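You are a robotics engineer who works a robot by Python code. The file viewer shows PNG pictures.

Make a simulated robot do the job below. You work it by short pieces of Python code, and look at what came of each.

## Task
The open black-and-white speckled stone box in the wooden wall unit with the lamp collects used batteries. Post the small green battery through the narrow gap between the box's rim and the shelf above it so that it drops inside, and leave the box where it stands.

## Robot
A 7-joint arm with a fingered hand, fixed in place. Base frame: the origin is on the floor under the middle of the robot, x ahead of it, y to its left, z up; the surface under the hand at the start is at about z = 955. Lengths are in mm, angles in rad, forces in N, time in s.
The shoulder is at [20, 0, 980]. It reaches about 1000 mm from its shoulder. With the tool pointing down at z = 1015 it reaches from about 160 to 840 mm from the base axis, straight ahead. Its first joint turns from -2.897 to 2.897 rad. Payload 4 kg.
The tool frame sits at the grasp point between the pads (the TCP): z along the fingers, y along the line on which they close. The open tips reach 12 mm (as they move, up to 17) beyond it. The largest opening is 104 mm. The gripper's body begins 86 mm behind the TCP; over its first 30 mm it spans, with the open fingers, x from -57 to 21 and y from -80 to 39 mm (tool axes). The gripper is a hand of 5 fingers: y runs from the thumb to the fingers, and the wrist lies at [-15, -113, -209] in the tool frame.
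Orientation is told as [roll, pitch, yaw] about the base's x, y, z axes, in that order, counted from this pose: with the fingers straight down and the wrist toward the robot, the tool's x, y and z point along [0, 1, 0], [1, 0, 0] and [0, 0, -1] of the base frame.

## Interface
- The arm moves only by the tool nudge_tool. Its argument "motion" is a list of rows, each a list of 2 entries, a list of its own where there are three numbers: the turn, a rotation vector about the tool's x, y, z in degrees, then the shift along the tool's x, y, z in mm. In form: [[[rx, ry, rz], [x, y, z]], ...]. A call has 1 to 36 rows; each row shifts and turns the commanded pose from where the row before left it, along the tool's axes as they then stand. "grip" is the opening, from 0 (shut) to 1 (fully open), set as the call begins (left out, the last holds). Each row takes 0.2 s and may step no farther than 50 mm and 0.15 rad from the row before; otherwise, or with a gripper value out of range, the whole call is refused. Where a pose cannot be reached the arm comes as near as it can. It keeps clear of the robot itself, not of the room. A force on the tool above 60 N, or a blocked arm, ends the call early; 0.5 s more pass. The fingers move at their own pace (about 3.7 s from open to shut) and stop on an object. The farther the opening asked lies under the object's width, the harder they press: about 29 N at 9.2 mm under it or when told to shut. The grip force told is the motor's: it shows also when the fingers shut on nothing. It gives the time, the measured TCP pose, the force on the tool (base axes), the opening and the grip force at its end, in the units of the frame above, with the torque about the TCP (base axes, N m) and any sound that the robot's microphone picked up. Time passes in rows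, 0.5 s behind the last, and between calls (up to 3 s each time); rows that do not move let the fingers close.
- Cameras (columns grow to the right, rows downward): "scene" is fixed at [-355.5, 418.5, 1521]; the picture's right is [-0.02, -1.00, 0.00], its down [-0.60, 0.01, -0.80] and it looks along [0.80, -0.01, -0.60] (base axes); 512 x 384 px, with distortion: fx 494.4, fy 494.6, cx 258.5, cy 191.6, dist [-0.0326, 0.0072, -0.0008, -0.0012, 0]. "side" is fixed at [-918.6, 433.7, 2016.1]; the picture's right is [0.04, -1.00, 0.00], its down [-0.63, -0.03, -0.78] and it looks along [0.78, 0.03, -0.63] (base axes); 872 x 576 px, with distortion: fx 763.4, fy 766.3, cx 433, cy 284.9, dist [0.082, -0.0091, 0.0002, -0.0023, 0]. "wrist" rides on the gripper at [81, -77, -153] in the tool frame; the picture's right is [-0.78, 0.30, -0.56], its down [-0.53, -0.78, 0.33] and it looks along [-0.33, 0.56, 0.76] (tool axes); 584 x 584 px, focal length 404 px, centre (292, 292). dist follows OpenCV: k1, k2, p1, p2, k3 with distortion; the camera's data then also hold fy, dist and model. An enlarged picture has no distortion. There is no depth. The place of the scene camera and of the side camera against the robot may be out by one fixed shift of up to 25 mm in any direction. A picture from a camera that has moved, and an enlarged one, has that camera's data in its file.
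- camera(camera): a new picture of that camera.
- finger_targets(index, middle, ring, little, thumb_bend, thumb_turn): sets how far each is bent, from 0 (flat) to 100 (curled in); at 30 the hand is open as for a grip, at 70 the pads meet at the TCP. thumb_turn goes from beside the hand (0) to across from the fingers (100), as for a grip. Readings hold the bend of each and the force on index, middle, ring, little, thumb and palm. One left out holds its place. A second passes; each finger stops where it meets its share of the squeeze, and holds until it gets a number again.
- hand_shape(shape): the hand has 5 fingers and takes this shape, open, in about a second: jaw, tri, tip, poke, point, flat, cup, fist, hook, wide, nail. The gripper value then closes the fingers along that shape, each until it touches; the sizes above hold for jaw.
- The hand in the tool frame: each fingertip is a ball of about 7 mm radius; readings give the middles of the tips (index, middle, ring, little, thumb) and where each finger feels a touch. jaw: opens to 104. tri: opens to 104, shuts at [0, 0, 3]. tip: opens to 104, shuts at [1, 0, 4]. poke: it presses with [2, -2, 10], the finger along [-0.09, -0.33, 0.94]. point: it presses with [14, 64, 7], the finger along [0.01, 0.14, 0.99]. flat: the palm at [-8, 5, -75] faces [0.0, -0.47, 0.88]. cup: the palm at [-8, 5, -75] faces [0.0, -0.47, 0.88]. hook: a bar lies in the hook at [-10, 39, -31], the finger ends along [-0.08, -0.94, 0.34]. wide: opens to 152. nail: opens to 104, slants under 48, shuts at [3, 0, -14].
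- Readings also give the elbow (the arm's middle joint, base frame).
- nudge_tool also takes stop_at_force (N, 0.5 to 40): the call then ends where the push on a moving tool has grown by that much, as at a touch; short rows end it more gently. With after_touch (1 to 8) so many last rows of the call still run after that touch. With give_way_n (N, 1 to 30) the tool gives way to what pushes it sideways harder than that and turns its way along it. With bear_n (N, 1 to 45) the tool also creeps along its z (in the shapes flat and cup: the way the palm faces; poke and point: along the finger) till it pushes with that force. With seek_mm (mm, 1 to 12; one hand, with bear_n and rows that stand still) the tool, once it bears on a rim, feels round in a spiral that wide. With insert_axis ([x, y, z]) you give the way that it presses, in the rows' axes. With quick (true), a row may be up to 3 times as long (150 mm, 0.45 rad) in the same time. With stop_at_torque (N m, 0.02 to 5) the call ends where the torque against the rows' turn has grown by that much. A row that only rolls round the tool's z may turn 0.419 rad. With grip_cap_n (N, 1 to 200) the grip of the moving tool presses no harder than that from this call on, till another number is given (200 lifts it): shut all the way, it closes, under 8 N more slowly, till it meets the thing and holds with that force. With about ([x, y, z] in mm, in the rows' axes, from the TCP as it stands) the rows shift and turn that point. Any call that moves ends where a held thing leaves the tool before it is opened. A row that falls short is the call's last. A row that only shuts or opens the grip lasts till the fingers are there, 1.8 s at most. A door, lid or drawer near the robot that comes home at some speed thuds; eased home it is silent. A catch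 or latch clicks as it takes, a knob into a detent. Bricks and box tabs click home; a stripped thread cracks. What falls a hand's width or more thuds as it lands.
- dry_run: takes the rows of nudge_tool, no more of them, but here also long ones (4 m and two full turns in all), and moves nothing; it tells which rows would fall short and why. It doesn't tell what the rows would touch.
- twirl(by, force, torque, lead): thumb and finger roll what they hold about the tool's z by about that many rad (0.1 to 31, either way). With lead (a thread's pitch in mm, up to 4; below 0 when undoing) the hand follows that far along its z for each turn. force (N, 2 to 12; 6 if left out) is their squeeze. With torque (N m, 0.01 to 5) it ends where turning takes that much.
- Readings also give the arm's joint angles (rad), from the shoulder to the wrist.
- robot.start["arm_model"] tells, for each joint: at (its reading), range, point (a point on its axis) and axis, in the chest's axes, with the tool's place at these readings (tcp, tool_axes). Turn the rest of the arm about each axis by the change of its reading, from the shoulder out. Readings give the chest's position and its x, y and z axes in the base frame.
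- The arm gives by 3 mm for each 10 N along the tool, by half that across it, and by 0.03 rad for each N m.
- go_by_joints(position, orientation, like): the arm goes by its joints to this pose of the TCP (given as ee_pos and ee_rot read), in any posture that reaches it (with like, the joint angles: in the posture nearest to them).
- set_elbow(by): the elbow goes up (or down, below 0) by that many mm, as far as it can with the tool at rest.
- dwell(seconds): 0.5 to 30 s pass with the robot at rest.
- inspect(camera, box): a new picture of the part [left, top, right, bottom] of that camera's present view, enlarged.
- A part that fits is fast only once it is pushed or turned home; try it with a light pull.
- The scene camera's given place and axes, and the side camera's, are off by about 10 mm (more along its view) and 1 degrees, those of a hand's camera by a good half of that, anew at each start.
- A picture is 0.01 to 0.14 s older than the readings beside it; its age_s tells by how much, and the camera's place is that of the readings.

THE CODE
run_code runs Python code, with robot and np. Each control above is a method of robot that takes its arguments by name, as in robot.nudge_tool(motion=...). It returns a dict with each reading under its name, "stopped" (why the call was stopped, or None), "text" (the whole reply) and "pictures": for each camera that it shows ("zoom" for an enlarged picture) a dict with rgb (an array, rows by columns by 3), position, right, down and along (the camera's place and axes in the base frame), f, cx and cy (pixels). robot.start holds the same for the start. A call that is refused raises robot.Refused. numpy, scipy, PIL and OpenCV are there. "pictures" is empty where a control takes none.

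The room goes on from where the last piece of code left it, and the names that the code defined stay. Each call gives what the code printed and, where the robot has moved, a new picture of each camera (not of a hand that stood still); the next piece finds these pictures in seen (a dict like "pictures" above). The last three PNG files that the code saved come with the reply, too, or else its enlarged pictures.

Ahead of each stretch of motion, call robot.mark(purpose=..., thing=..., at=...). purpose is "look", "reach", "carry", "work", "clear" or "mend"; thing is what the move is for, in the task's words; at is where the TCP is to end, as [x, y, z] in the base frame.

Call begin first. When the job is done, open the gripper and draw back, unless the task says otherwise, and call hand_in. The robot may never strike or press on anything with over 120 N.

Request:
begin()

```text
The code runs in /workdir/runs/start0.
clock: 0.0
ee_pos: [242.6, 357.9, 1237.0]
ee_rot: [0.001, 0.0, -0.001]
ft_force: [-0.2, 0.4, -0.2]
moment: [0.0, 0.04, -0.02]
opening: 103.5
finger_force: 0.0
shape: jaw
bend: [30.0, 30.0, 30.0, 30.0, 30.0, 97.0]
finger forces: [0.1, 0.0, 0.1, 0.1, 0.0, 0.0]
fingertips: [[5.9, 57.9, 2.1], [-10.5, 59.6, 4.1], [-27.8, 58.5, 0.8], [-43.0, 56.8, -19.0], [-0.4, -59.4, 2.6]]
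joint angles: [0.674, -0.614, 1.122, 1.37, 0.236, 1.456, 0.579]
elbow: [-150.8, 140.1, 1290.2]
chest position: [-1.0, 0.5, 979.8]
chest axes: [[1.0, -0.0002, 0.0], [0.0002, 1.0, 0.0], [0.0, 0.0, 1.0]]
at 0 s; pictures: scene, wrist, side
```

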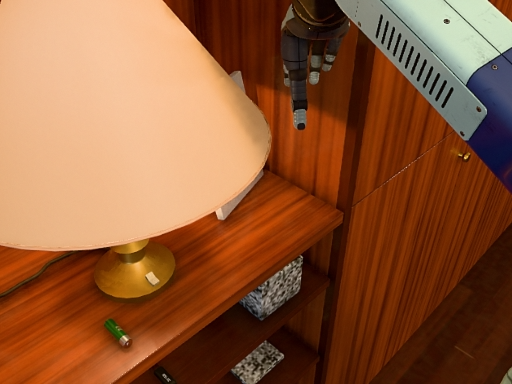

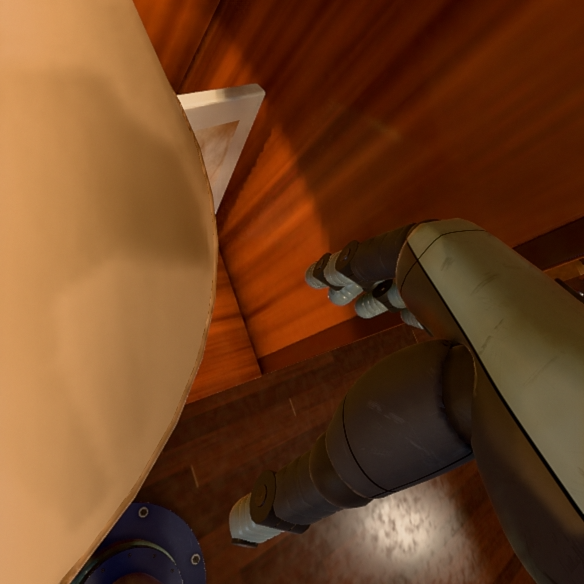

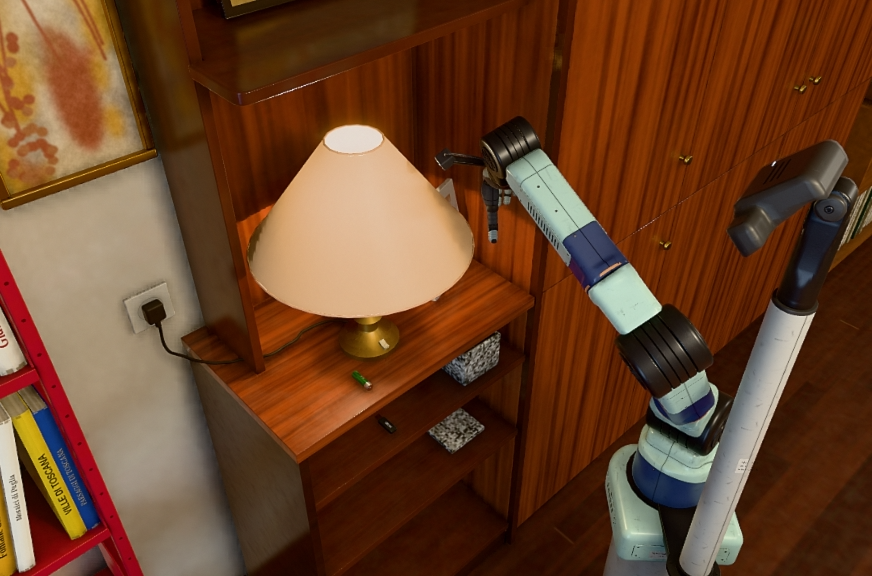

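```python
print({k:(v if k!='pictures' else None) for k,v in robot.start.items()})
for c,p in robot.start['pictures'].items():
    print(c,{k:v for k,v in p.items() if k!='rgb'})
from PIL import Image
def save(p,name):
    Image.fromarray(np.asarray(p['rgb']).astype(np.uint8)).save(name)
z1=robot.inspect(camera='scene',box=[215,230,335,350])['pictures']['zoom']; save(z1,'z1.png')
z2=robot.inspect(camera='side',box=[420,295,540,415])['pictures']['zoom']; save(z2,'z2.png')
z3=robot.inspect(camera='side',box=[270,270,570,570])['pictures']['zoom']; save(z3,'z3.png')
print({k:v for k,v in z1.items() if k!='rgb'}, z1['rgb'].shape)
```

```text
{'stopped': None, 'text': 'clock: 0.0\nee_pos: [242.6, 357.9, 1237.0]\nee_rot: [0.001, 0.0, -0.001]\nft_force: [-0.2, 0.4, -0.2]\nmoment: [0.0, 0.04, -0.02]\nopening: 103.5\nfinger_force: 0.0\nshape: jaw\nbend: [30.0, 30.0, 30.0, 30.0, 30.0, 97.0]\nfinger forces: [0.1, 0.0, 0.1, 0.1, 0.0, 0.0]\nfingertips: [[5.9, 57.9, 2.1], [-10.5, 59.6, 4.1], [-27.8, 58.5, 0.8], [-43.0, 56.8, -19.0], [-0.4, -59.4, 2.6]]\njoint angles: [0.674, -0.614, 1.122, 1.37, 0.236, 1.456, 0.579]\nelbow: [-150.8, 140.1, 1290.2]\nchest position: [-1.0, 0.5, 979.8]\nchest axes: [[1.0, -0.0002, 0.0], [0.0002, 1.0, 0.0], [0.0, 0.0, 1.0]]', 'clock': 0.0, 'ee_pos': [242.6, 357.9, 1237.0], 'ee_rot': [0.001, 0.0, -0.001], 'ft_force': [-0.2, 0.4, -0.2], 'moment': [0.0, 0.04, -0.02], 'opening': 103.5, 'finger_force': 0.0, 'shape': 'jaw', 'bend': [30.0, 30.0, 30.0, 30.0, 30.0, 97.0], 'finger forces': [0.1, 0.0, 0.1, 0.1, 0.0, 0.0], 'fingertips': [[5.9, 57.9, 2.1], [-10.5, 59.6, 4.1], [-27.8, 58.5, 0.8], [-43.0, 56.8, -19.0], [-0.4, -59.4, 2.6]], 'joint angles': [0.674, -0.614, 1.122, 1.37, 0.236, 1.456, 0.579], 'elbow': [-150.8, 140.1, 1290.2], 'chest position': [-1.0, 0.5, 979.8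], 'chest axes': [[1.0, -0.0002, 0.0], [0.0002, 1.0, 0.0], [0.0, 0.0, 1.0]], 'pictures': None, 'arm_model': {'at': [0.6744, -0.61383, 1.12225, 1.36956, 0.23492, 1.45491, 0.58015], 'range': [[-2.86234, 2.86234], [-1.46608, 2.05949], [-2.56563, 2.56563], [0.03491, 2.6529], [-2.86234, 2.86234], [-2.00713, 2.00713], [-3.00197, 3.00197]], 'point': [[20.0, 0.0, -190.0], [20.0, 0.0, 0.0], [-31.3, 41.0, 93.2], [-151.0, 136.7, 310.6], [-61.9, 202.9, 360.2], [127.5, 343.7, 465.7], [169.6, 343.7, 409.8]], 'axis': [[0.0, 0.0, -1.0], [0.6244, 0.7811, 0.0], [-0.4499, 0.3597, 0.8174], [-0.3046, 0.7986, -0.5191], [0.7327, 0.5447, 0.4081], [-0.4379, 0.8363, -0.33], [0.6022, 0.0003, -0.7984]], 'slides': [False, False, False, False, False, False, False], 'tcp': [241.0, 358.7, 256.5], 'tool_axes': [[-0.0003, 1.0, 0.0001], [1.0, 0.0003, 0.0004], [0.0004, 0.0001, -1.0]]}}
scene {'position': array([-355.5,  418.5, 1521. ]), 'right': array([-0.0157, -0.9999,  0.    ]), 'down': array([-0.5982,  0.0094, -0.8013]), 'along': array([ 0.8012, -0.0126, -0.5983]), 'f': 494.4, 'cx': 258.5, 'cy': 191.6, 'fy': 494.6, 'dist': array([-0.0326,  0.0072, -0.0008, -0.0012,  0.    ]), 'model': 'radial', 'age_s': 0.044}
wrist {'position': array([ 165.4,  438.1, 1388.6]), 'right': array([ 0.2949, -0.7775,  0.5553]), 'down': array([-0.7768, -0.5336, -0.3346]), 'along': array([ 0.5565, -0.3327, -0.7613]), 'f': 404.5, 'cx': 292.0, 'cy': 292.0, 'age_s': 0.022}
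side {'position': array([-918.6,  433.7, 2016.1]), 'right': array([ 0.0416, -0.9991,  0.    ]), 'down': array([-0.6277, -0.0262, -0.778 ]), 'along': array([ 0.7773,  0.0324, -0.6282]), 'f': 763.4, 'cx': 433.0, 'cy': 284.9, 'fy': 766.3, 'dist': array([ 0.082 , -0.0091,  0.0002, -0.0023,  0.    ]), 'model': 'radial', 'age_s': 0.046}
{'position': array([-355.5,  418.5, 1521. ]), 'right': array([-0.0157, -0.9999,  0.    ]), 'down': array([-0.5982,  0.0094, -0.8013]), 'along': array([ 0.8012, -0.0126, -0.5983]), 'f': 1572.8, 'cx': 202.7, 'cy': -122.3, 'age_s': 0.044} (384, 512, 3)
at 0 s; pictures: z1.png, z2.png, z3.png
```

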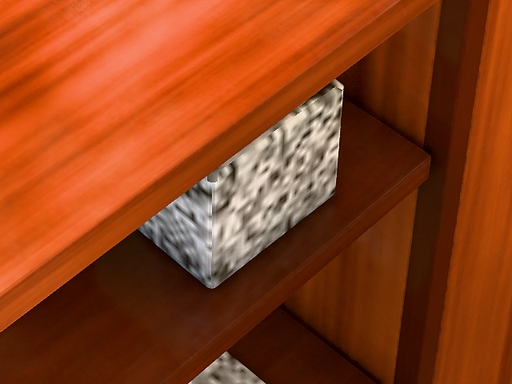

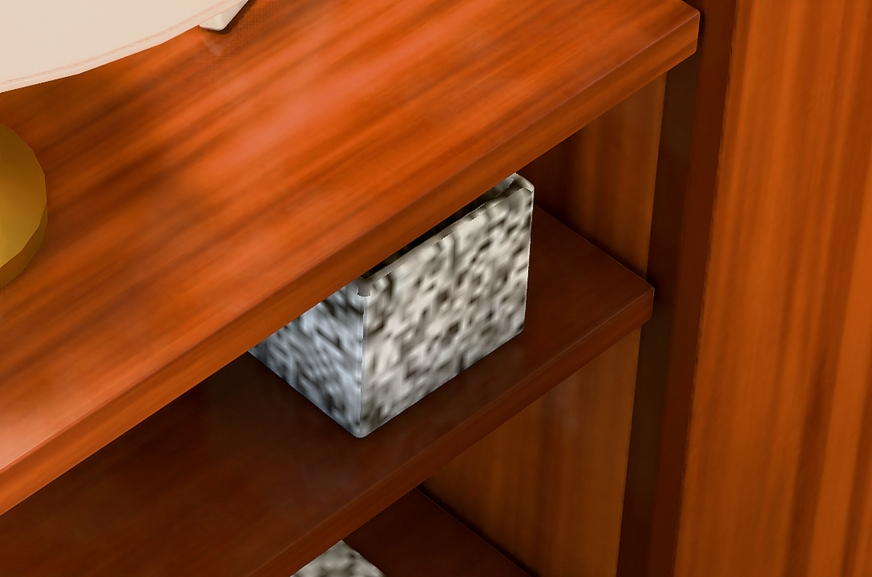

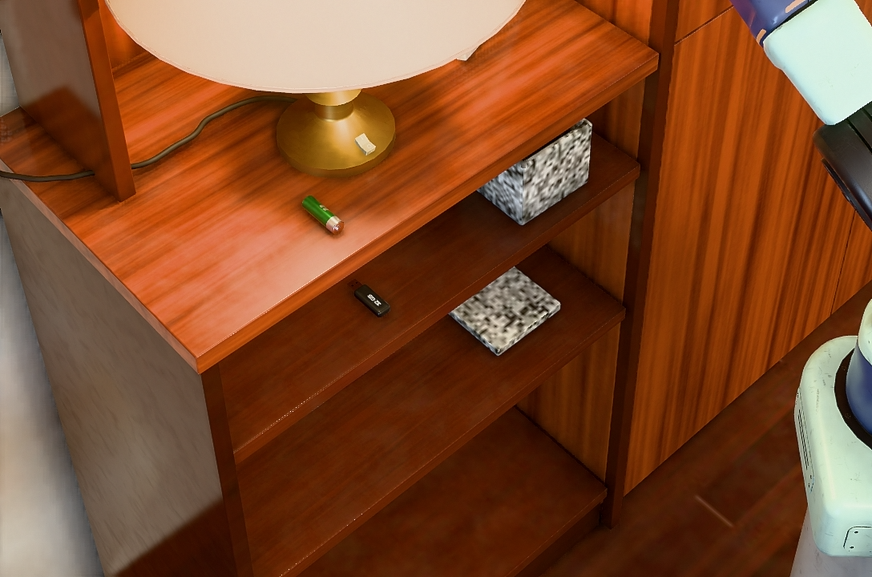

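```python
z4=robot.inspect(camera='scene',box=[80,300,165,364])['pictures']['zoom']; save(z4,'z4.png')
z5=robot.inspect(camera='side',box=[280,360,425,470])['pictures']['zoom']; save(z5,'z5.png')
z6=robot.inspect(camera='scene',box=[245,160,365,250])['pictures']['zoom']; save(z6,'z6.png')
for z in (z2,z3,z4,z5,z6): print(z['f'],z['cx'],z['cy'],z['rgb'].shape)
```

```text
3693.2 208.8 -48.7 (577, 872, 3)
1489.7 460.7 28.9 (577, 872, 3)
2918.3 1062.7 -641.7 (384, 512, 3)
4038.4 859.0 -393.7 (577, 872, 3)
2104.2 57.3 134.7 (384, 512, 3)
at 0 s; pictures: z4.png, z5.png, z6.png
```

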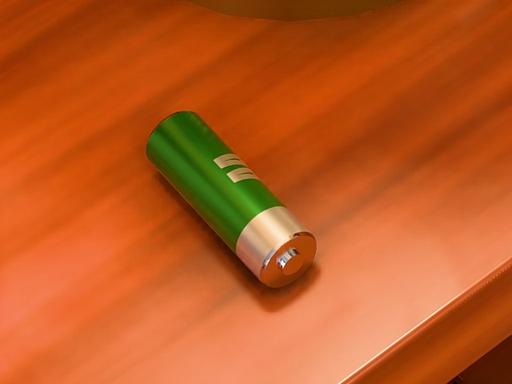

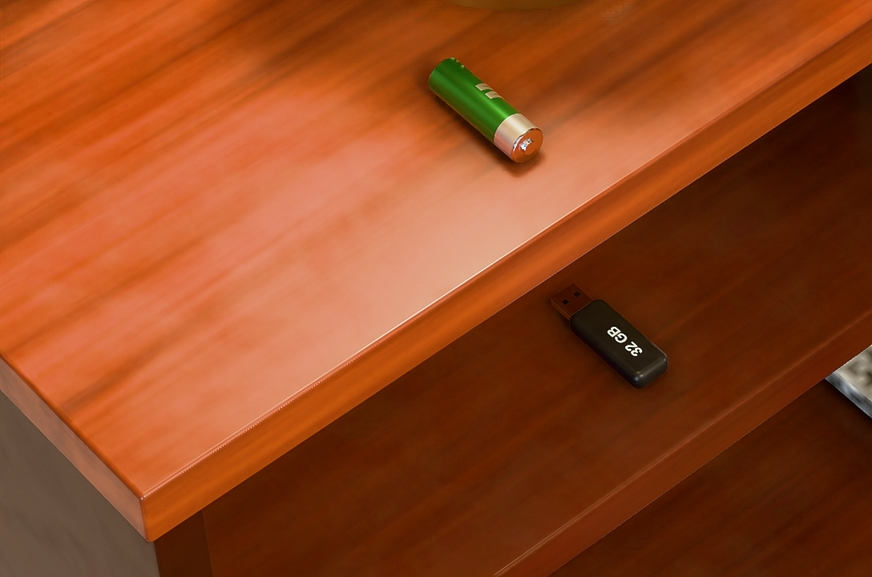

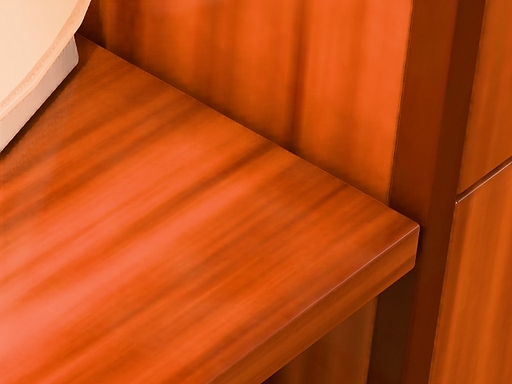

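```python
import cv2
from scipy.spatial.transform import Rotation as Rot
np.set_printoptions(precision=1,suppress=True,linewidth=150)
def ray(p,u,v):
    if 'dist' in p:
        K=np.array([[p['f'],0,p['cx']],[0,p['fy'],p['cy']],[0,0,1]])
        x,y=cv2.undistortPoints(np.array([[[u,v]]],float),K,np.array(p['dist']))[0,0]
    else:
        x=(u-p['cx'])/p['f']; y=(v-p['cy'])/p['f']
    d=np.array(p['along'])+x*np.array(p['right'])+y*np.array(p['down'])
    return np.array(p['position'],float),d/np.linalg.norm(d)
def onz(p,u,v,z):
    o,d=ray(p,u,v); return o+d*(z-o[2])/d[2]
def tri(*obs):
    A=np.zeros((3,3));b=np.zeros(3);rs=[]
    for p,u,v in obs:
        o,d=ray(p,u,v); M=np.eye(3)-np.outer(d,d);A+=M;b+=M@o;rs.append((o,M))
    X=np.linalg.solve(A,b)
    return X,[round(float(np.linalg.norm(M@(X-o))),1) for o,M in rs]
def proj(p,X):
    X=np.atleast_2d(X)-np.array(p['position'])
    x=X@np.array(p['right']);y=X@np.array(p['down']);z=X@np.array(p['along'])
    x=x/z;y=y/z
    if 'dist' in p:
        k1,k2,p1,p2,k3=p['dist'];r2=x*x+y*y;s=1+k1*r2+k2*r2**2
        x,y=x*s+2*p1*x*y+p2*(r2+2*x*x),y*s+p1*(r2+2*y*y)+2*p2*x*y
        return np.c_[p['f']*x+p['cx'],p['fy']*y+p['cy']]
    return np.c_[p['f']*x+p['cx'],p['f']*y+p['cy']]
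S0=robot.start['pictures']
print('top corner right',tri((z6,419,226),(z2,699,12)), onz(z6,419,226,955), onz(z2,699,12,955))
print('top corner right low',tri((z6,414,267),(z2,696,51)))
print('top corner left',onz(z5,142,498,955))
print('battery +',tri((z4,292,264),(z5,527,146)),onz(z4,292,264,962),onz(z5,527,146,962))
print('box front left top',tri((z1,212,178),(z2,363,293)))
print('box front left bot',tri((z1,212,288),(z2,360,437)))
print('box front right top',tri((z1,343,87),(z2,534,187)))
print('box front right bot',tri((z1,335,193),(z2,524,330)))
print('shelf corner',tri((z1,431,155),(z2,654,287)))
print('shelf corner low',tri((z1,429,178),(z2,652,318)))
print('wrist top corner',onz(S0['wrist'],262,375,955), onz(S0['wrist'],186,404,955),onz(S0['wrist'],220,250,955))
print('edge', onz(z4,337,384,955), onz(z4,512,259,955), onz(z6,212,382,955), onz(z5,872,22,955))
```

```text
top corner right (array([ 213.2,  284.9, 1065.9]), [8.5, 8.5]) [335.2 253.9 955. ] [360.2 267.1 955. ]
top corner right low (array([ 198.4,  287.3, 1059. ]), [7.8, 7.8])
top corner left [-81.2 704.3 955. ]
battery + (array([ 35.7, 582.7, 995.4]), [7.5, 7.5]) [ 53.5 586.4 962. ] [ 74.8 593.6 962. ]
box front left top (array([  58. ,  413.1, 1068.1]), [4.7, 4.7])
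box front left bot (array([113. , 411.4, 934.3]), [4.6, 4.6])
box front right top (array([  49.8,  360.4, 1127.2]), [2.7, 2.7])
box front right bot (array([117.4, 353. , 992.8]), [0.5, 0.5])
shelf corner (array([164.3, 300.2, 969.6]), [2.6, 2.6])
shelf corner low (array([167.4, 299.1, 949.7]), [2.2, 2.2])
wrist top corner [352.2 246.7 955. ] [280.  318.1 955. ] [472.5 365.1 955. ]
edge [ 27.1 572.5 955. ] [ 59.2 538.3 955. ] [241. 349. 955.] [149.3 473.4 955. ]
at 0 s; pictures: none, as the robot has not moved
```

```python
def onplane(p,u,v,nrm,c):
    o,d=ray(p,u,v); nrm=np.array(nrm,float); return o+d*(c-o@nrm)/(d@nrm)
def frame(deg):
    t=np.radians(deg); return np.array([[np.cos(t),np.sin(t),0],[-np.sin(t),np.cos(t),0],[0,0,1]])
for name,deg,pts in [('side',-44.7,dict(tc=(z2,699,12),tl=(z2,696,51),sc=(z2,654,287),sl=(z2,652,318),flt=(z2,363,293),flb=(z2,360,437),frt=(z2,534,187),frb=(z2,524,330),lb=(z2,249,351))),
                     ('scene',-46,dict(tc=(z6,419,226),tl=(z6,414,267),sc=(z1,431,155),sl=(z1,429,178),flt=(z1,212,180),flb=(z1,212,288),frt=(z1,343,87),frb=(z1,335,193),lb=(z1,139,230)))]:
    F=frame(deg)
    tc=onz(*pts['tc'],955); print(name,'tc',F@tc)
    a=(F@tc)[0]
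    for k in ('tl','sc','sl'): print(k,F@onplane(*pts[k],F[0],a), F@onplane(*pts[k],F[1],(F@tc)[1]))
    zs=onplane(*pts['sc'],F[0],a)[2]
    for k in ('flb','frb','lb'): print(k,F@onz(*pts[k],zs))
    for k,kb in (('flt','flb'),('frt','frb')):
        b=F@onz(*pts[kb],zs); print(k,F@onplane(*pts[k],F[1],b[1]),F@onplane(*pts[k],F[0],b[0]))
z7=robot.inspect(camera='scene',box=[240,0,400,140])['pictures']['zoom']; save(z7,'z7.png')
z8=robot.inspect(camera='side',box=[400,100,620,260])['pictures']['zoom']; save(z8,'z8.png')
z9=robot.inspect(camera='wrist',box=[170,200,520,550])['pictures']['zoom']; save(z9,'z9.png')
```

```text
side tc [ 68.2 443.2 955. ]
tl [ 68.2 442.5 932.5] [ 69.1 443.2 931.5]
sc [ 68.2 452.2 777.6] [ 56.5 443.2 791.7]
sl [ 68.2 451.5 757.4] [ 57.5 443.2 770.5]
flb [-104.5  478.2  777.6]
frb [  1.2 474.7 777.6]
lb [-103.7  553.2  777.6]
flt [-106.   478.2  870.4] [-104.5  479.7  868.4]
frt [  0.7 474.7 869.8] [  1.2 475.1 869.1]
scene tc [ 50.2 417.5 955. ]
tl [ 50.2 417.3 932.3] [ 50.5 417.5 932. ]
sc [ 50.2 428.1 776.2] [ 34.  417.5 796.3]
sl [ 50.2 427.5 755.3] [ 35.  417.5 774.7]
flb [-124.   452.8  776.2]
frb [-17.5 450.4 776.2]
lb [-124.4  515.   776.2]
flt [-124.4  452.8  868.9] [-124.   453.2  868.2]
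frt [-17.4 450.4 867.7] [-17.5 450.2 867.9]
at 0 s; pictures: z7.png, z8.png, z9.png
```

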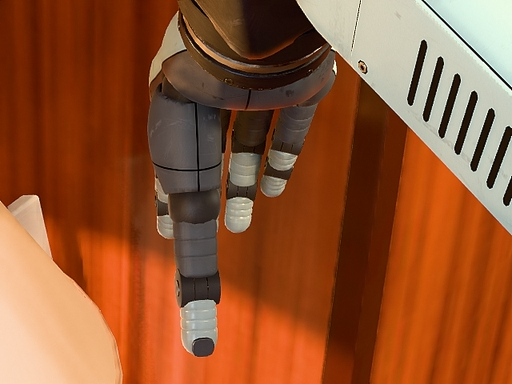

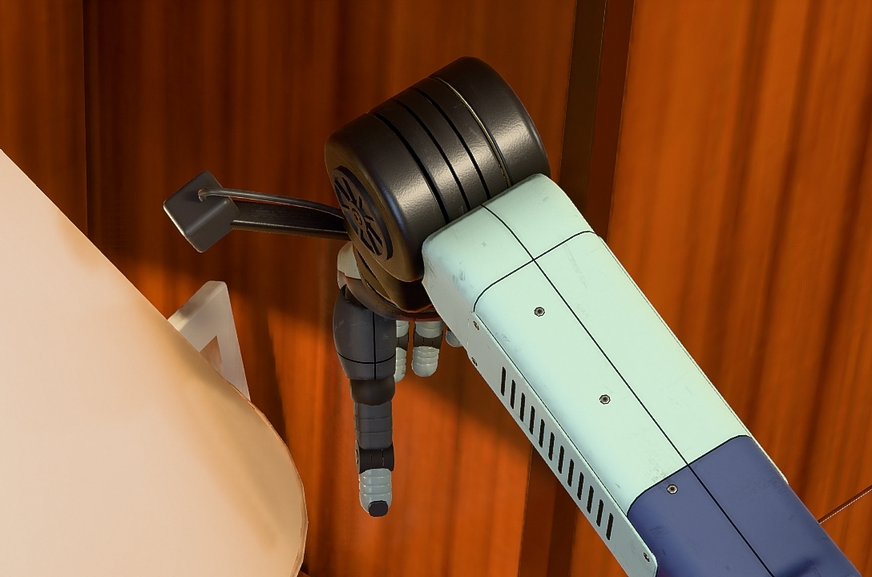

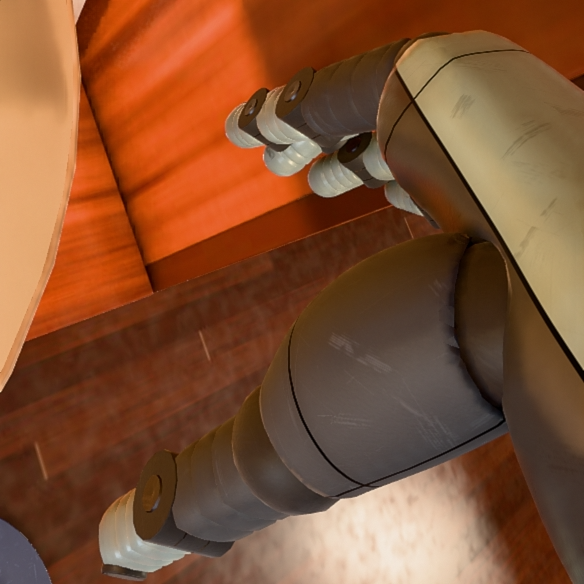

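```python
z10=robot.inspect(camera='side',box=[220,110,500,370])['pictures']['zoom']; save(z10,'z10.png')
z11=robot.inspect(camera='side',box=[260,430,400,540])['pictures']['zoom']
im=np.clip((z11['rgb']/255.)**0.6*255,0,255).astype(np.uint8); Image.fromarray(im).save('z11.png')
Image.fromarray(S0['scene']['rgb']).resize((1024,768),Image.LANCZOS).save('s.png')
print(onz(z4,288,260,962.25),onz(z4,174,139,962.25))
print(onz(z5,527,145,962.25),onz(z5,444,76,962.25))
```

```text
[ 54.4 587.4 962.2] [ 88.6 620.9 962.2]
[ 75.  593.6 962.2] [107.9 627.3 962.2]
at 0 s; pictures: z10.png, z11.png, s.png
```

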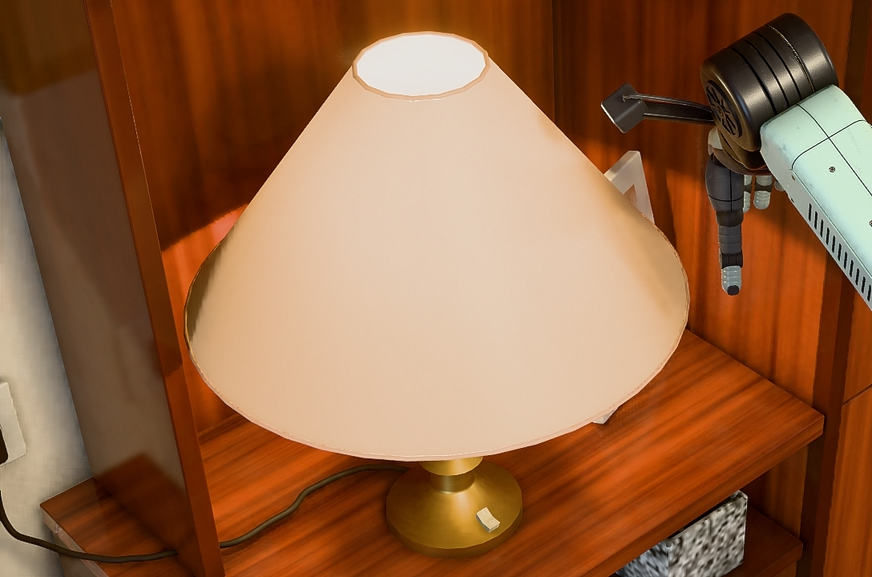

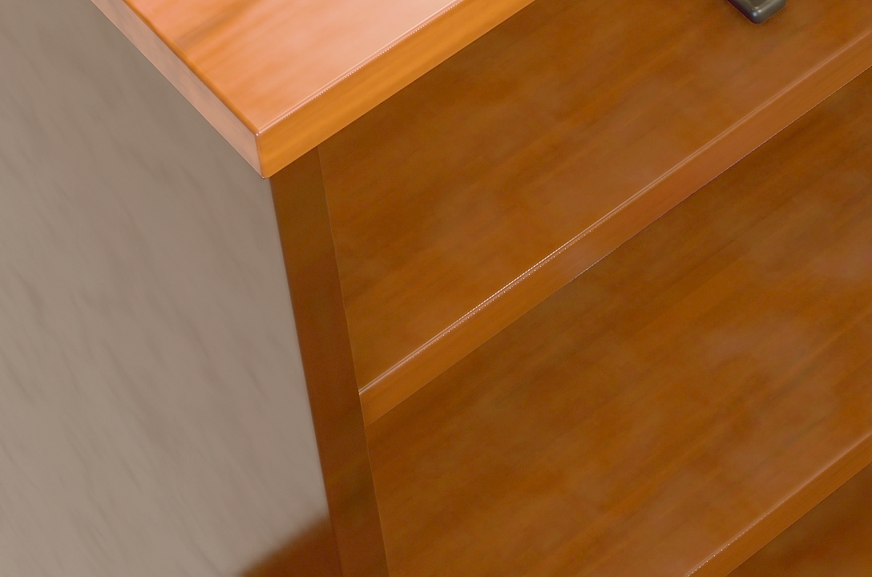

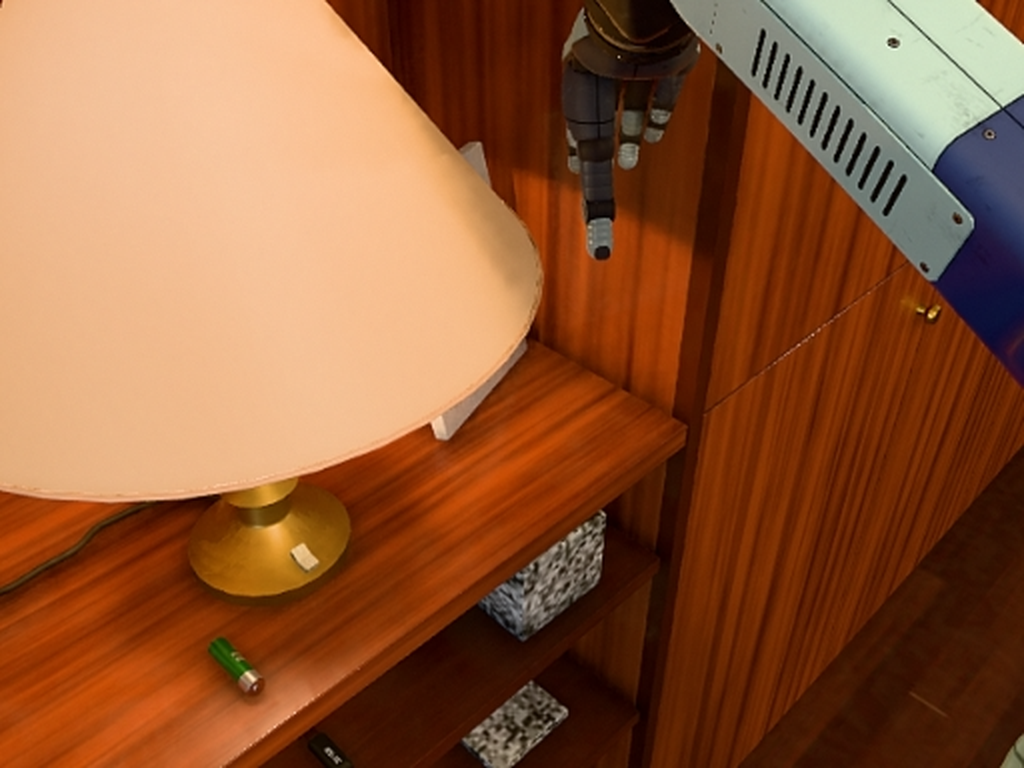

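```python
from scipy.optimize import least_squares
R0=np.array([[0,1,0],[1,0,0],[0,0,-1.]]).T
def toolR(rot): return Rot.from_euler('xyz',rot).as_matrix()@R0
def pose(r): return np.array(r['ee_pos'],float),toolR(r['ee_rot'])
def camR(p): return np.c_[p['right'],p['down'],p['along']]
def corr(p,c):
    q=dict(p);R=camR(p);R2=R@Rot.from_rotvec(np.radians(c[3:6])).as_matrix()
    q['position']=np.array(p['position'])+R@c[:3];q['right'],q['down'],q['along']=R2.T;return q
P0=dict(yaw=-45,aR=70,aL=-550,nF=425,zT=955,th=22.5,nS=435,zS=777,bL=-105,bR=0,nBL=458,nBR=456,zB=869,
        b1a=-377,b1n=455,b2a=-377,b2n=503,la=-290,ln=590,lr=62,lz=965,sr=200,sz=1160,tr=45,tz=1390)
prior=dict(zT=(955,2.),lz=(963,3))
def W(P,a,n,z): return frame(P['yaw']).T@np.array([a,n,z])
pt=dict(tc=lambda P:W(P,P['aR'],P['nF'],P['zT']),tl=lambda P:W(P,P['aR'],P['nF'],P['zT']-P['th']),
 lc=lambda P:W(P,P['aL'],P['nF'],P['zT']),ll=lambda P:W(P,P['aL'],P['nF'],P['zT']-P['th']),
 tb=lambda P:W(P,P['aR'],P['nF']+200,P['zT']),lb=lambda P:W(P,P['aL'],P['nF']+200,P['zT']),
 sc=lambda P:W(P,P['aR'],P['nS'],P['zS']),sc2=lambda P:W(P,P['aL']+20,P['nS'],P['zS']),
 flt=lambda P:W(P,P['bL'],P['nBL'],P['zB']),flb=lambda P:W(P,P['bL'],P['nBL'],P['zS']),
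 frt=lambda P:W(P,P['bR'],P['nBR'],P['zB']),frb=lambda P:W(P,P['bR'],P['nBR'],P['zS']),
 b1=lambda P:W(P,P['b1a'],P['b1n'],P['zT']+7.2),b2=lambda P:W(P,P['b2a'],P['b2n'],P['zT']+7.2))
OBS=[('scene',z6,'tc',419,226),('scene',z6,'tl',414,267),('scene',z1,'sc',431,155),('scene',z1,'flt',212,182),('scene',z1,'flb',212,289),('scene',z1,'frt',343,87),('scene',z1,'frb',335,193),
('scene',z4,'b1',288,260),('scene',z4,'b2',174,139),
('side',z2,'tc',699,12),('side',z2,'tl',696,51),('side',z2,'sc',654,287),('side',z2,'flt',363,296),('side',z2,'flb',360,438),('side',z2,'frt',534,187),('side',z2,'frb',524,330),
('side',z5,'b1',527,145),('side',z5,'b2',444,76),('side',z5,'lc',142,498),('side',z5,'ll',148,542),('wrist',z9,'tc',153,292)]
LIN=[('scene',z4,'tc','lc',337,385),('scene',z4,'tc','lc',512,260),('scene',z6,'tc','lc',212,382),('scene',z6,'tc','tb',78,34),
('side',z5,'tc','lc',872,22),('side',z5,'lc','lb',0,352),('side',z11,'sc','sc2',360,394),('side',z11,'sc','sc2',600,226),
('wrist',z9,'tc','lc',27,341),('wrist',z9,'tc','tb',82,85)]
p0,Rs=pose(robot.start);tips0=p0+np.array(robot.start['fingertips'])@Rs.T
FIX=[('scene',z7,tips0[4],201,340,4),('scene',z7,tips0[2],238,220,4),('scene',z7,tips0[3],273,186,4),('side',z8,tips0[4],377,501,4),('side',z8,tips0[2],424,364,4),
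('wrist',z9,tips0[0],245,127,5),('wrist',z9,tips0[1],283,156,5),('wrist',z9,tips0[2],328,178,5),('wrist',z9,tips0[4],128,540,6)]
CIR=[('scene',S0['scene'],'s',u/2,v/2) for u,v in [(0,490),(120,502),(240,490),(340,462),(432,421),(500,368),(538,310)]]+\
    [('side',z10,'s',u,v) for u,v in [(190,355),(230,408),(300,445),(400,461),(500,454),(600,419),(660,372),(689,310)]]+\
    [('wrist',S0['wrist'],'s',u,v) for u,v in [(218,250),(208,330),(186,404),(135,500),(72,582)]]+\
    [('scene',S0['scene'],'l',u/2,v/2) for u,v in [(188,552),(215,588),(265,597),(325,574),(351,527),(330,494)]]+\
    [('side',z10,'l',u,v) for u,v in [(386,505),(410,539),(455,549),(505,532),(523,498)]]+\
    [('side',z10,'t',u,v) for u,v in [(352,66),(420,99),(489,62),(420,31)]]
def solve():
    keys=list(P0)
    def un(x): return dict(zip(keys,x[18:])),dict(scene=x[:6],side=x[6:12],wrist=x[12:18])
    def res(x):
        P,C=un(x);r=[]
        for c,sp,sr in (('scene',14,1),('side',14,1),('wrist',4,.5)): r+=list(C[c][:3]/sp)+list(C[c][3:]/sr)
        for k,(m,s) in prior.items(): r.append((P[k]-m)/s)
        for c,p,k,u,v in OBS: r+=list((proj(corr(p,C[c]),pt[k](P))[0]-[u,v])/max(1.5,p['f']/(500 if c=='wrist' else 2000)))
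        for c,p,X,u,v,s in FIX: r+=list((proj(corr(p,C[c]),X)[0]-[u,v])/s)
        for c,p,k1,k2,u,v in LIN:
            o,d=ray(corr(p,C[c]),u,v);nn=np.cross(pt[k1](P)-o,pt[k2](P)-o);r.append(d@nn/np.linalg.norm(nn)*p['f']/max(1.5,p['f']/(500 if c=='wrist' else 2000)))
        for c,p,k,u,v in CIR:
            X=onz(corr(p,C[c]),u,v,P[k+'z']);r.append((np.linalg.norm((X-W(P,P['la'],P['ln'],0))[:2])-P[k+'r'])/2)
        return np.array(r)
    s=least_squares(res,np.r_[np.zeros(18),[P0[k] for k in keys]],loss='soft_l1')
    P,C=un(s.x);sd=np.sqrt(np.diag(np.linalg.pinv(s.jac.T@s.jac)))
    print('cost',s.cost,'max',np.abs(s.fun).max(),np.abs(s.fun).argmax());print(C);print({k:(round(P[k],1),round(e,1)) for k,e in zip(keys,sd[18:])}.__repr__().replace('np.float64',''))
    return P,C
P,C=solve()
```

```text
cost 12.161968348424871 max 1.845967244151588 84
{'scene': array([  7.1, -14.8,  19.6,  -0.2,  -0.3,  -0.5]), 'side': array([10.2, -7.4, -9.8, -0.3,  0.2,  0.4]), 'wrist': array([-1.1, -5.6,  2.5,  0.1, -0.1,  0.3])}
{'yaw': ((-45.3), (0.4)), 'aR': ((72.0), (3.8)), 'aL': ((-551.0), (5.4)), 'nF': ((430.2), (1.9)), 'zT': ((954.9), (1.8)), 'th': ((22.9), (0.8)), 'nS': ((439.8), (2.3)), 'zS': ((775.3), (3.1)), 'bL': ((-102.0), (3.9)), 'bR': ((5.1), (3.9)), 'nBL': ((465.6), (2.3)), 'nBR': ((463.0), (2.3)), 'zB': ((867.3), (2.7)), 'b1a': ((-361.6), (4.4)), 'b1n': ((461.1), (1.9)), 'b2a': ((-361.9), (4.4)), 'b2n': ((508.7), (2.0)), 'la': ((-275.8), (4.4)), 'ln': ((570.5), (2.7)), 'lr': ((61.8), (0.9)), 'lz': ((964.6), (2.9)), 'sr': ((207.5), (1.9)), 'sz': ((1199.2), (2.5)), 'tr': ((51.7), (1.2)), 'tz': ((1411.0), (3.1))}
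at 0 s; pictures: none, as the robot has not moved
```

```python
AM=robot.start['arm_model'];q0=np.array(AM['at']);RG=np.array(AM['range']);CH=np.array(robot.start['chest position'])
PTS=np.array(AM['point'])+CH;AX=np.array(AM['axis']);AX/=np.linalg.norm(AX,axis=1)[:,None]
def rod(a,t):
    K=np.array([[0,-a[2],a[1]],[a[2],0,-a[0]],[-a[1],a[0],0]]);return np.eye(3)+np.sin(t)*K+(1-np.cos(t))*K@K
def fk(q):
    R=np.eye(3);t=np.zeros(3);ps=[];ax=[]
    for i in range(7):
        ps.append(R@PTS[i]+t);ax.append(R@AX[i])
        Ri=rod(AX[i],q[i]-q0[i]);t=t+R@(PTS[i]-Ri@PTS[i]);R=R@Ri
    return R@p0+t,R@Rs,np.array(ps),np.array(ax)
def ik(p,R,q,it=60,mid=0.0):
    q=q.copy()
    for k in range(it):
        pp,RR,ps,ax=fk(q);e=np.r_[(p-pp)/300,Rot.from_matrix(R@RR.T).as_rotvec()]
        if np.linalg.norm(e)<1e-4 and k>0:break
        J=np.r_[np.cross(ax,pp-ps).T/300,ax.T]
        Jp=J.T@np.linalg.inv(J@J.T+1e-3*np.eye(6));dq=Jp@e
        if mid and k<3:
            u=(q-RG.mean(1))/(RG[:,1]-RG[:,0])*2;dq+=(np.eye(7)-Jp@J)@(-mid*u**3)
        dq*=min(1,.3/np.abs(dq).max());q=np.clip(q+dq,RG[:,0],RG[:,1])
    return q,np.linalg.norm(e)
F=frame(P['yaw']);A_,N_,Z_=F
def Rh(up,beta,psi=0):
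    # tool z along N tilted down by beta, yawed by psi; x up (+1) or down (-1)
    z=N_*np.cos(np.radians(beta))-Z_*np.sin(np.radians(beta));y=A_*up;x=np.cross(y,z)
    return rod(Z_,np.radians(psi))@np.c_[x,y,z]
rng=np.random.default_rng(0)
def sols(p,R,n=40):
    out=[]
    for i in range(n):
        q,e=ik(p,R,q0 if i==0 else rng.uniform(RG[:,0],RG[:,1]))
        if e<1e-3: out.append((np.abs(q-q0).max(),np.minimum(q-RG[:,0],RG[:,1]-q).min(),q,F@fk(q)[2][3]))
    return sorted(out,key=lambda t:t[0])
print('start in F',F@p0,(F@PTS.T).T)
for nm,pp,up,b in [('pick',(-362,470,963),1,50),('pick',(-362,470,963),1,35),('pick',(-362,470,963),-1,20),('pick',(-362,470,963),-1,45),('post',(-48,480,900),1,0),('post',(-48,480,890),-1,0),('post',(-48,480,890),-1,-20)]:
    s=sols(F.T@np.array(pp,float),Rh(up,b));print(nm,up,b,len(s))
    for t in s[:4]: print('   ',round(t[0],2),round(t[1],2),np.round(t[2],2).tolist(),t[3])
```

```text
start in F [ -84.1  424.1 1237. ] [[  13.    13.9  789.8]
 [  13.    13.9  979.8]
 [ -52.2    6.2 1073. ]
 [-204.4  -11.7 1290.4]
 [-188.9   98.2 1340. ]
 [-155.9  331.9 1445.5]
 [-126.4  361.8 1389.6]]
pick 1 50 15
    1.5 0.0 [0.69, -1.47, 1.34, 1.33, 0.69, 1.43, 2.08] [-363.   -24.1 1019.5]
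    1.5 0.0 [0.69, -1.47, 1.34, 1.33, 0.69, 1.43, 2.08] [-363.   -24.1 1019.5]
    1.77 0.3 [0.68, -1.17, 1.72, 1.33, 0.25, 1.3, 2.35] [-334.5  -26.  1128.3]
    2.28 0.0 [1.0, -0.75, 2.57, 1.33, -0.53, 1.37, 2.86] [-239.1   68.2 1258.9]
pick 1 35 23
    1.79 0.0 [0.58, -1.47, 1.45, 1.44, 0.49, 1.2, 2.37] [-356.6  -64.9 1019.5]
    1.79 0.0 [0.58, -1.47, 1.45, 1.44, 0.49, 1.2, 2.37] [-356.6  -64.9 1019.5]
    1.79 0.0 [0.58, -1.47, 1.45, 1.44, 0.49, 1.2, 2.37] [-356.6  -64.9 1019.5]
    1.79 0.0 [0.58, -1.47, 1.45, 1.44, 0.49, 1.2, 2.37] [-356.6  -64.9 1019.5]
pick -1 20 27
    2.12 0.55 [-1.44, 0.34, 0.12, 2.11, 0.2, -0.61, -1.53] [ -65.3  113.6 1338. ]
    2.13 0.55 [0.58, -0.78, 1.86, 2.11, -0.38, -0.68, -0.35] [-247.2  -42.  1251.1]
    2.15 0.55 [0.56, -0.82, 1.82, 2.11, -0.4, -0.7, -0.28] [-257.8  -49.3 1238.8]
    2.39 0.14 [0.51, -1.33, 1.5, 2.11, -0.54, -0.94, 0.34] [-341.4  -88.4 1071.3]
pick -1 45 24
    1.72 0.0 [1.19, -0.32, 2.57, 1.93, -1.38, -0.26, 0.38] [ -97.8   60.1 1340.3]
    1.72 0.0 [1.19, -0.32, 2.57, 1.93, -1.38, -0.26, 0.38] [ -97.8   60.1 1340.3]
    1.76 0.73 [-1.09, 0.3, 0.43, 1.93, -0.2, -0.03, -0.98] [ -21.4  121.2 1342.7]
    1.8 0.73 [-1.07, 0.3, 0.45, 1.93, 0.03, -0.03, -1.22] [ -19.8  122.7 1342.4]
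post 1 0 22
    1.82 0.0 [0.69, -1.47, 1.95, 2.25, 1.88, -0.36, 1.43] [-363.   -23.8 1019.5]
    1.82 0.0 [0.69, -1.47, 1.95, 2.25, 1.88, -0.36, 1.43] [-363.   -23.8 1019.5]
    2.2 0.34 [0.88, -1.13, 2.18, 2.25, 1.59, -0.74, 1.55] [-328.9   44.4 1142.8]
    2.29 0.0 [0.69, -1.47, 1.95, 2.25, -1.26, 0.36, -1.71] [-363.   -23.8 1019.5]
post -1 0 21
    1.93 0.25 [0.37, 1.06, 0.98, 2.4, 2.16, 0.87, 1.13] [ 315.1  150.1 1165.7]
    1.98 0.25 [0.5, 1.28, 1.13, 2.4, 2.21, 0.66, 0.92] [ 361.5  117.7 1089.9]
    1.99 0.25 [-0.27, 0.68, 0.3, 2.4, 2.23, 1.37, 1.52] [ 128.4  222.6 1275.6]
    2.01 0.25 [0.53, 1.34, 1.16, 2.4, 2.24, 0.61, 0.85] [ 370.1  109.4 1067.8]
post -1 -20 17
    1.85 0.33 [-0.24, 0.96, 0.32, 2.3, 2.09, 1.67, 1.13] [ 171.8  282.1 1197.1]
    2.11 0.35 [0.47, 1.5, 0.98, 2.3, 1.78, 0.87, 0.83] [ 372.5  134.  1006.6]
    2.58 0.0 [-1.84, 1.9, -1.16, 2.3, -2.34, 2.01, 2.98] [-300.3  189.2  855.3]
    2.58 0.0 [-1.84, 1.9, -1.16, 2.3, -2.34, 2.01, 2.98] [-300.3  189.4  855.5]
at 0 s; pictures: none, as the robot has not moved
```

```python
robot.mark(purpose='reach',thing='small green battery',at=[round(float(v),1) for v in W(P,-362,470,964)])
r=robot.hand_shape(shape='tip');print(r['text'])
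y7=robot.inspect(camera='scene',box=[240,0,400,140])['pictures']['zoom']; save(y7,'z7.png')
y8=robot.inspect(camera='side',box=[420,140,570,250])['pictures']['zoom']; save(y8,'z8.png')
y9=robot.inspect(camera='wrist',box=[200,200,550,550])['pictures']['zoom']; save(y9,'z9.png')
```

```text
clock: 0.9
ee_pos: [242.4, 357.9, 1237.0]
ee_rot: [0.001, 0.0, -0.001]
ft_force: [0.1, 0.1, -0.2]
moment: [-0.02, 0.0, 0.0]
opening: 103.5
finger_force: 0.0
shape: tip
bend: [31.0, 90.0, 92.0, 92.0, 30.0, 97.0]
finger forces: [0.0, 0.0, 0.1, 0.0, 0.0, 0.1]
fingertips: [[1.5, 57.6, 2.6], [-8.9, -3.5, -43.1], [-25.3, -7.4, -49.4], [-37.0, -8.8, -55.0], [-0.4, -59.4, 2.6]]
joint angles: [0.674, -0.614, 1.122, 1.37, 0.236, 1.456, 0.579]
elbow: [-150.8, 140.1, 1290.2]
chest position: [-1.0, 0.5, 979.8]
chest axes: [[1.0, 0.0, 0.0], [0.0, 1.0, 0.0], [0.0, 0.0, 1.0]]
at 1 s; pictures: scene, wrist, side, z7.png, z8.png, z9.png
```

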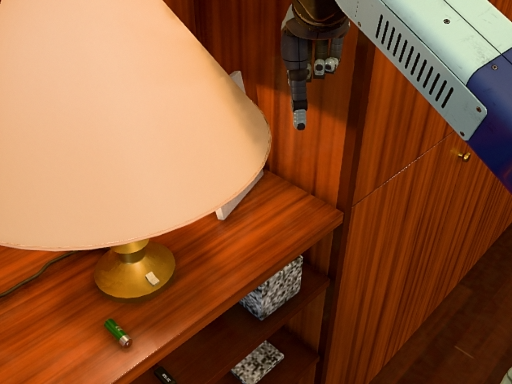

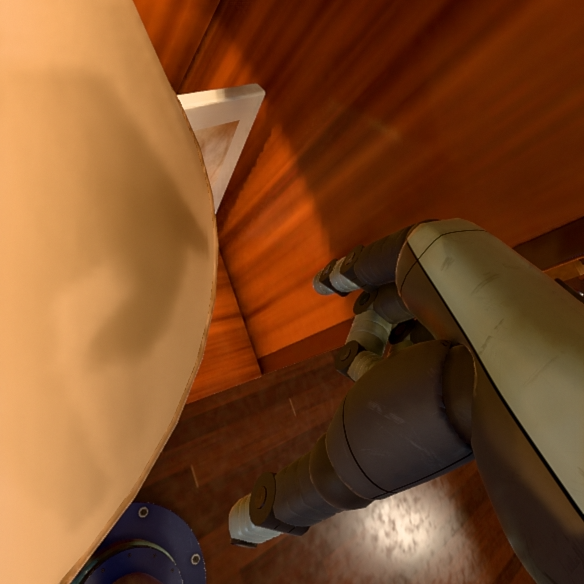

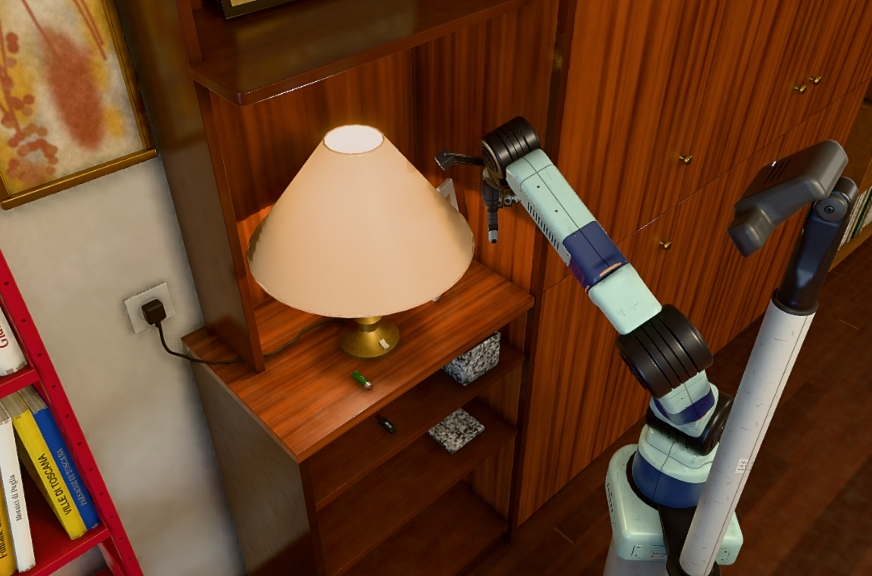

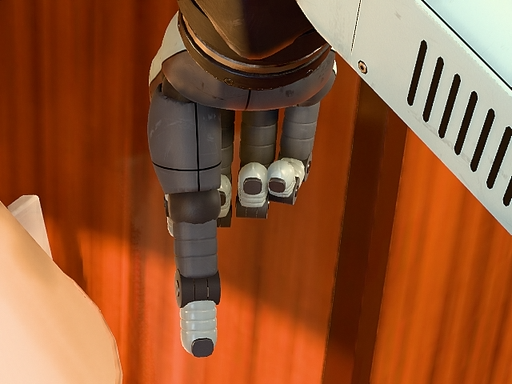

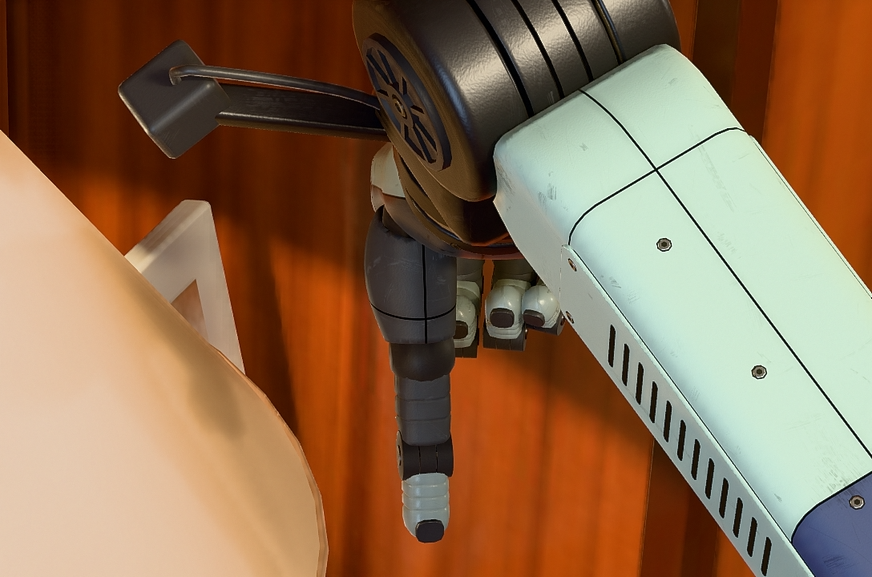

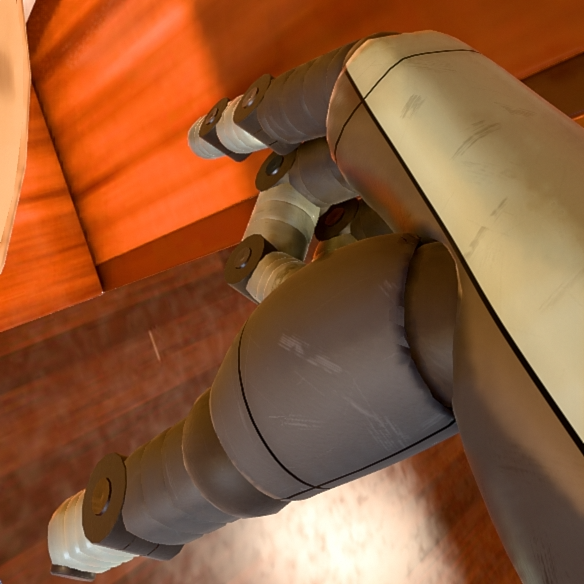

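```python
p1,R1=pose(r)
def intool(pic,p,R):
    q=dict(pic);q['position']=R.T@(np.array(pic['position'])-p)
    for k in ('right','down','along'): q[k]=R.T@np.array(pic[k])
    return q
wt=intool(corr(y9,C['wrist']),p1,R1)
for nm,u,v,x in [('mPIP',272,171,-3),('mDIP',245,258,-2),('mPIP edge',256,182,-3),('mDIP edge',225,277,-2),('iPIP',255,97,14),('iDIP',215,118,11),('tIP',103,495,8),('tMCP',225,440,8)]:
    print(nm,onplane(wt,u,v,[1,0,0],x))
print(proj(wt,np.array(r['fingertips'])))
st=intool(corr(y7,C['scene']),p1,R1);sd=intool(corr(y8,C['side']),p1,R1)
print(proj(st,np.array(r['fingertips'])),proj(sd,np.array(r['fingertips'])))
for nm,u,v in [('mid low',222,227),('ring low',252,219),('ring low r',267,219),('little low',283,204),('little r',309,170)]: print(nm,onplane(st,u,v,[0,1,0],3))
for nm,u,v in [('mid low',466,358),('ring low',503,350),('ring low r',524,350),('little low',545,334)]: print(nm,onplane(sd,u,v,[0,1,0],3))
for nm,u,v in [('cam l',118,90),('cam t',185,40),('cam b',172,158),('cam r',230,100)]: print(nm,onplane(sd,u,v,[0,1,0],-85))
print(intool(seen['wrist'],p1,R1)['position'],wt['position'])
```

```text
mPIP [ -3.   33.6 -30.4]
mDIP [ -2.    6.5 -29.6]
mPIP edge [ -3.   32.2 -24.5]
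mDIP edge [ -2.    2.7 -23.3]
iPIP [ 14.   42.5 -39.4]
iDIP [ 11.   48.9 -17. ]
tIP [  8.  -52.  -15.6]
tMCP [  8.  -41.3 -51.2]
[[205.7 137.1]
 [297.9 298.4]
 [367.8 343.5]
 [423.4 369.7]
 [ 81.8 539.8]]
[[179.4 225.3]
 [215.6 187.9]
 [254.3 178. ]
 [282.3 167.1]
 [200.1 339.5]] [[415.7 326.1]
 [456.6 311.9]
 [506.6 303.3]
 [542.6 292.1]
 [429.1 517.3]]
mid low [-13.7   3.  -21.4]
ring low [-27.2   3.  -25.3]
ring low r [-34.1   3.  -25.4]
little low [-40.8   3.  -32.7]
little r [-51.    3.  -48.9]
mid low [-13.5   3.  -20.3]
ring low [-26.    3.  -23.8]
ring low r [-33.2   3.  -24. ]
little low [-39.9   3.  -30.7]
cam l [ 103.2  -85.  -173.3]
cam t [  83.   -85.  -190.8]
cam b [  86.6  -85.  -149.8]
cam r [  69.1  -85.  -170.5]
[  80.4  -77.2 -151.5] [  83.3  -71.8 -150.8]
at 1 s; pictures: none, as the robot has not moved
```

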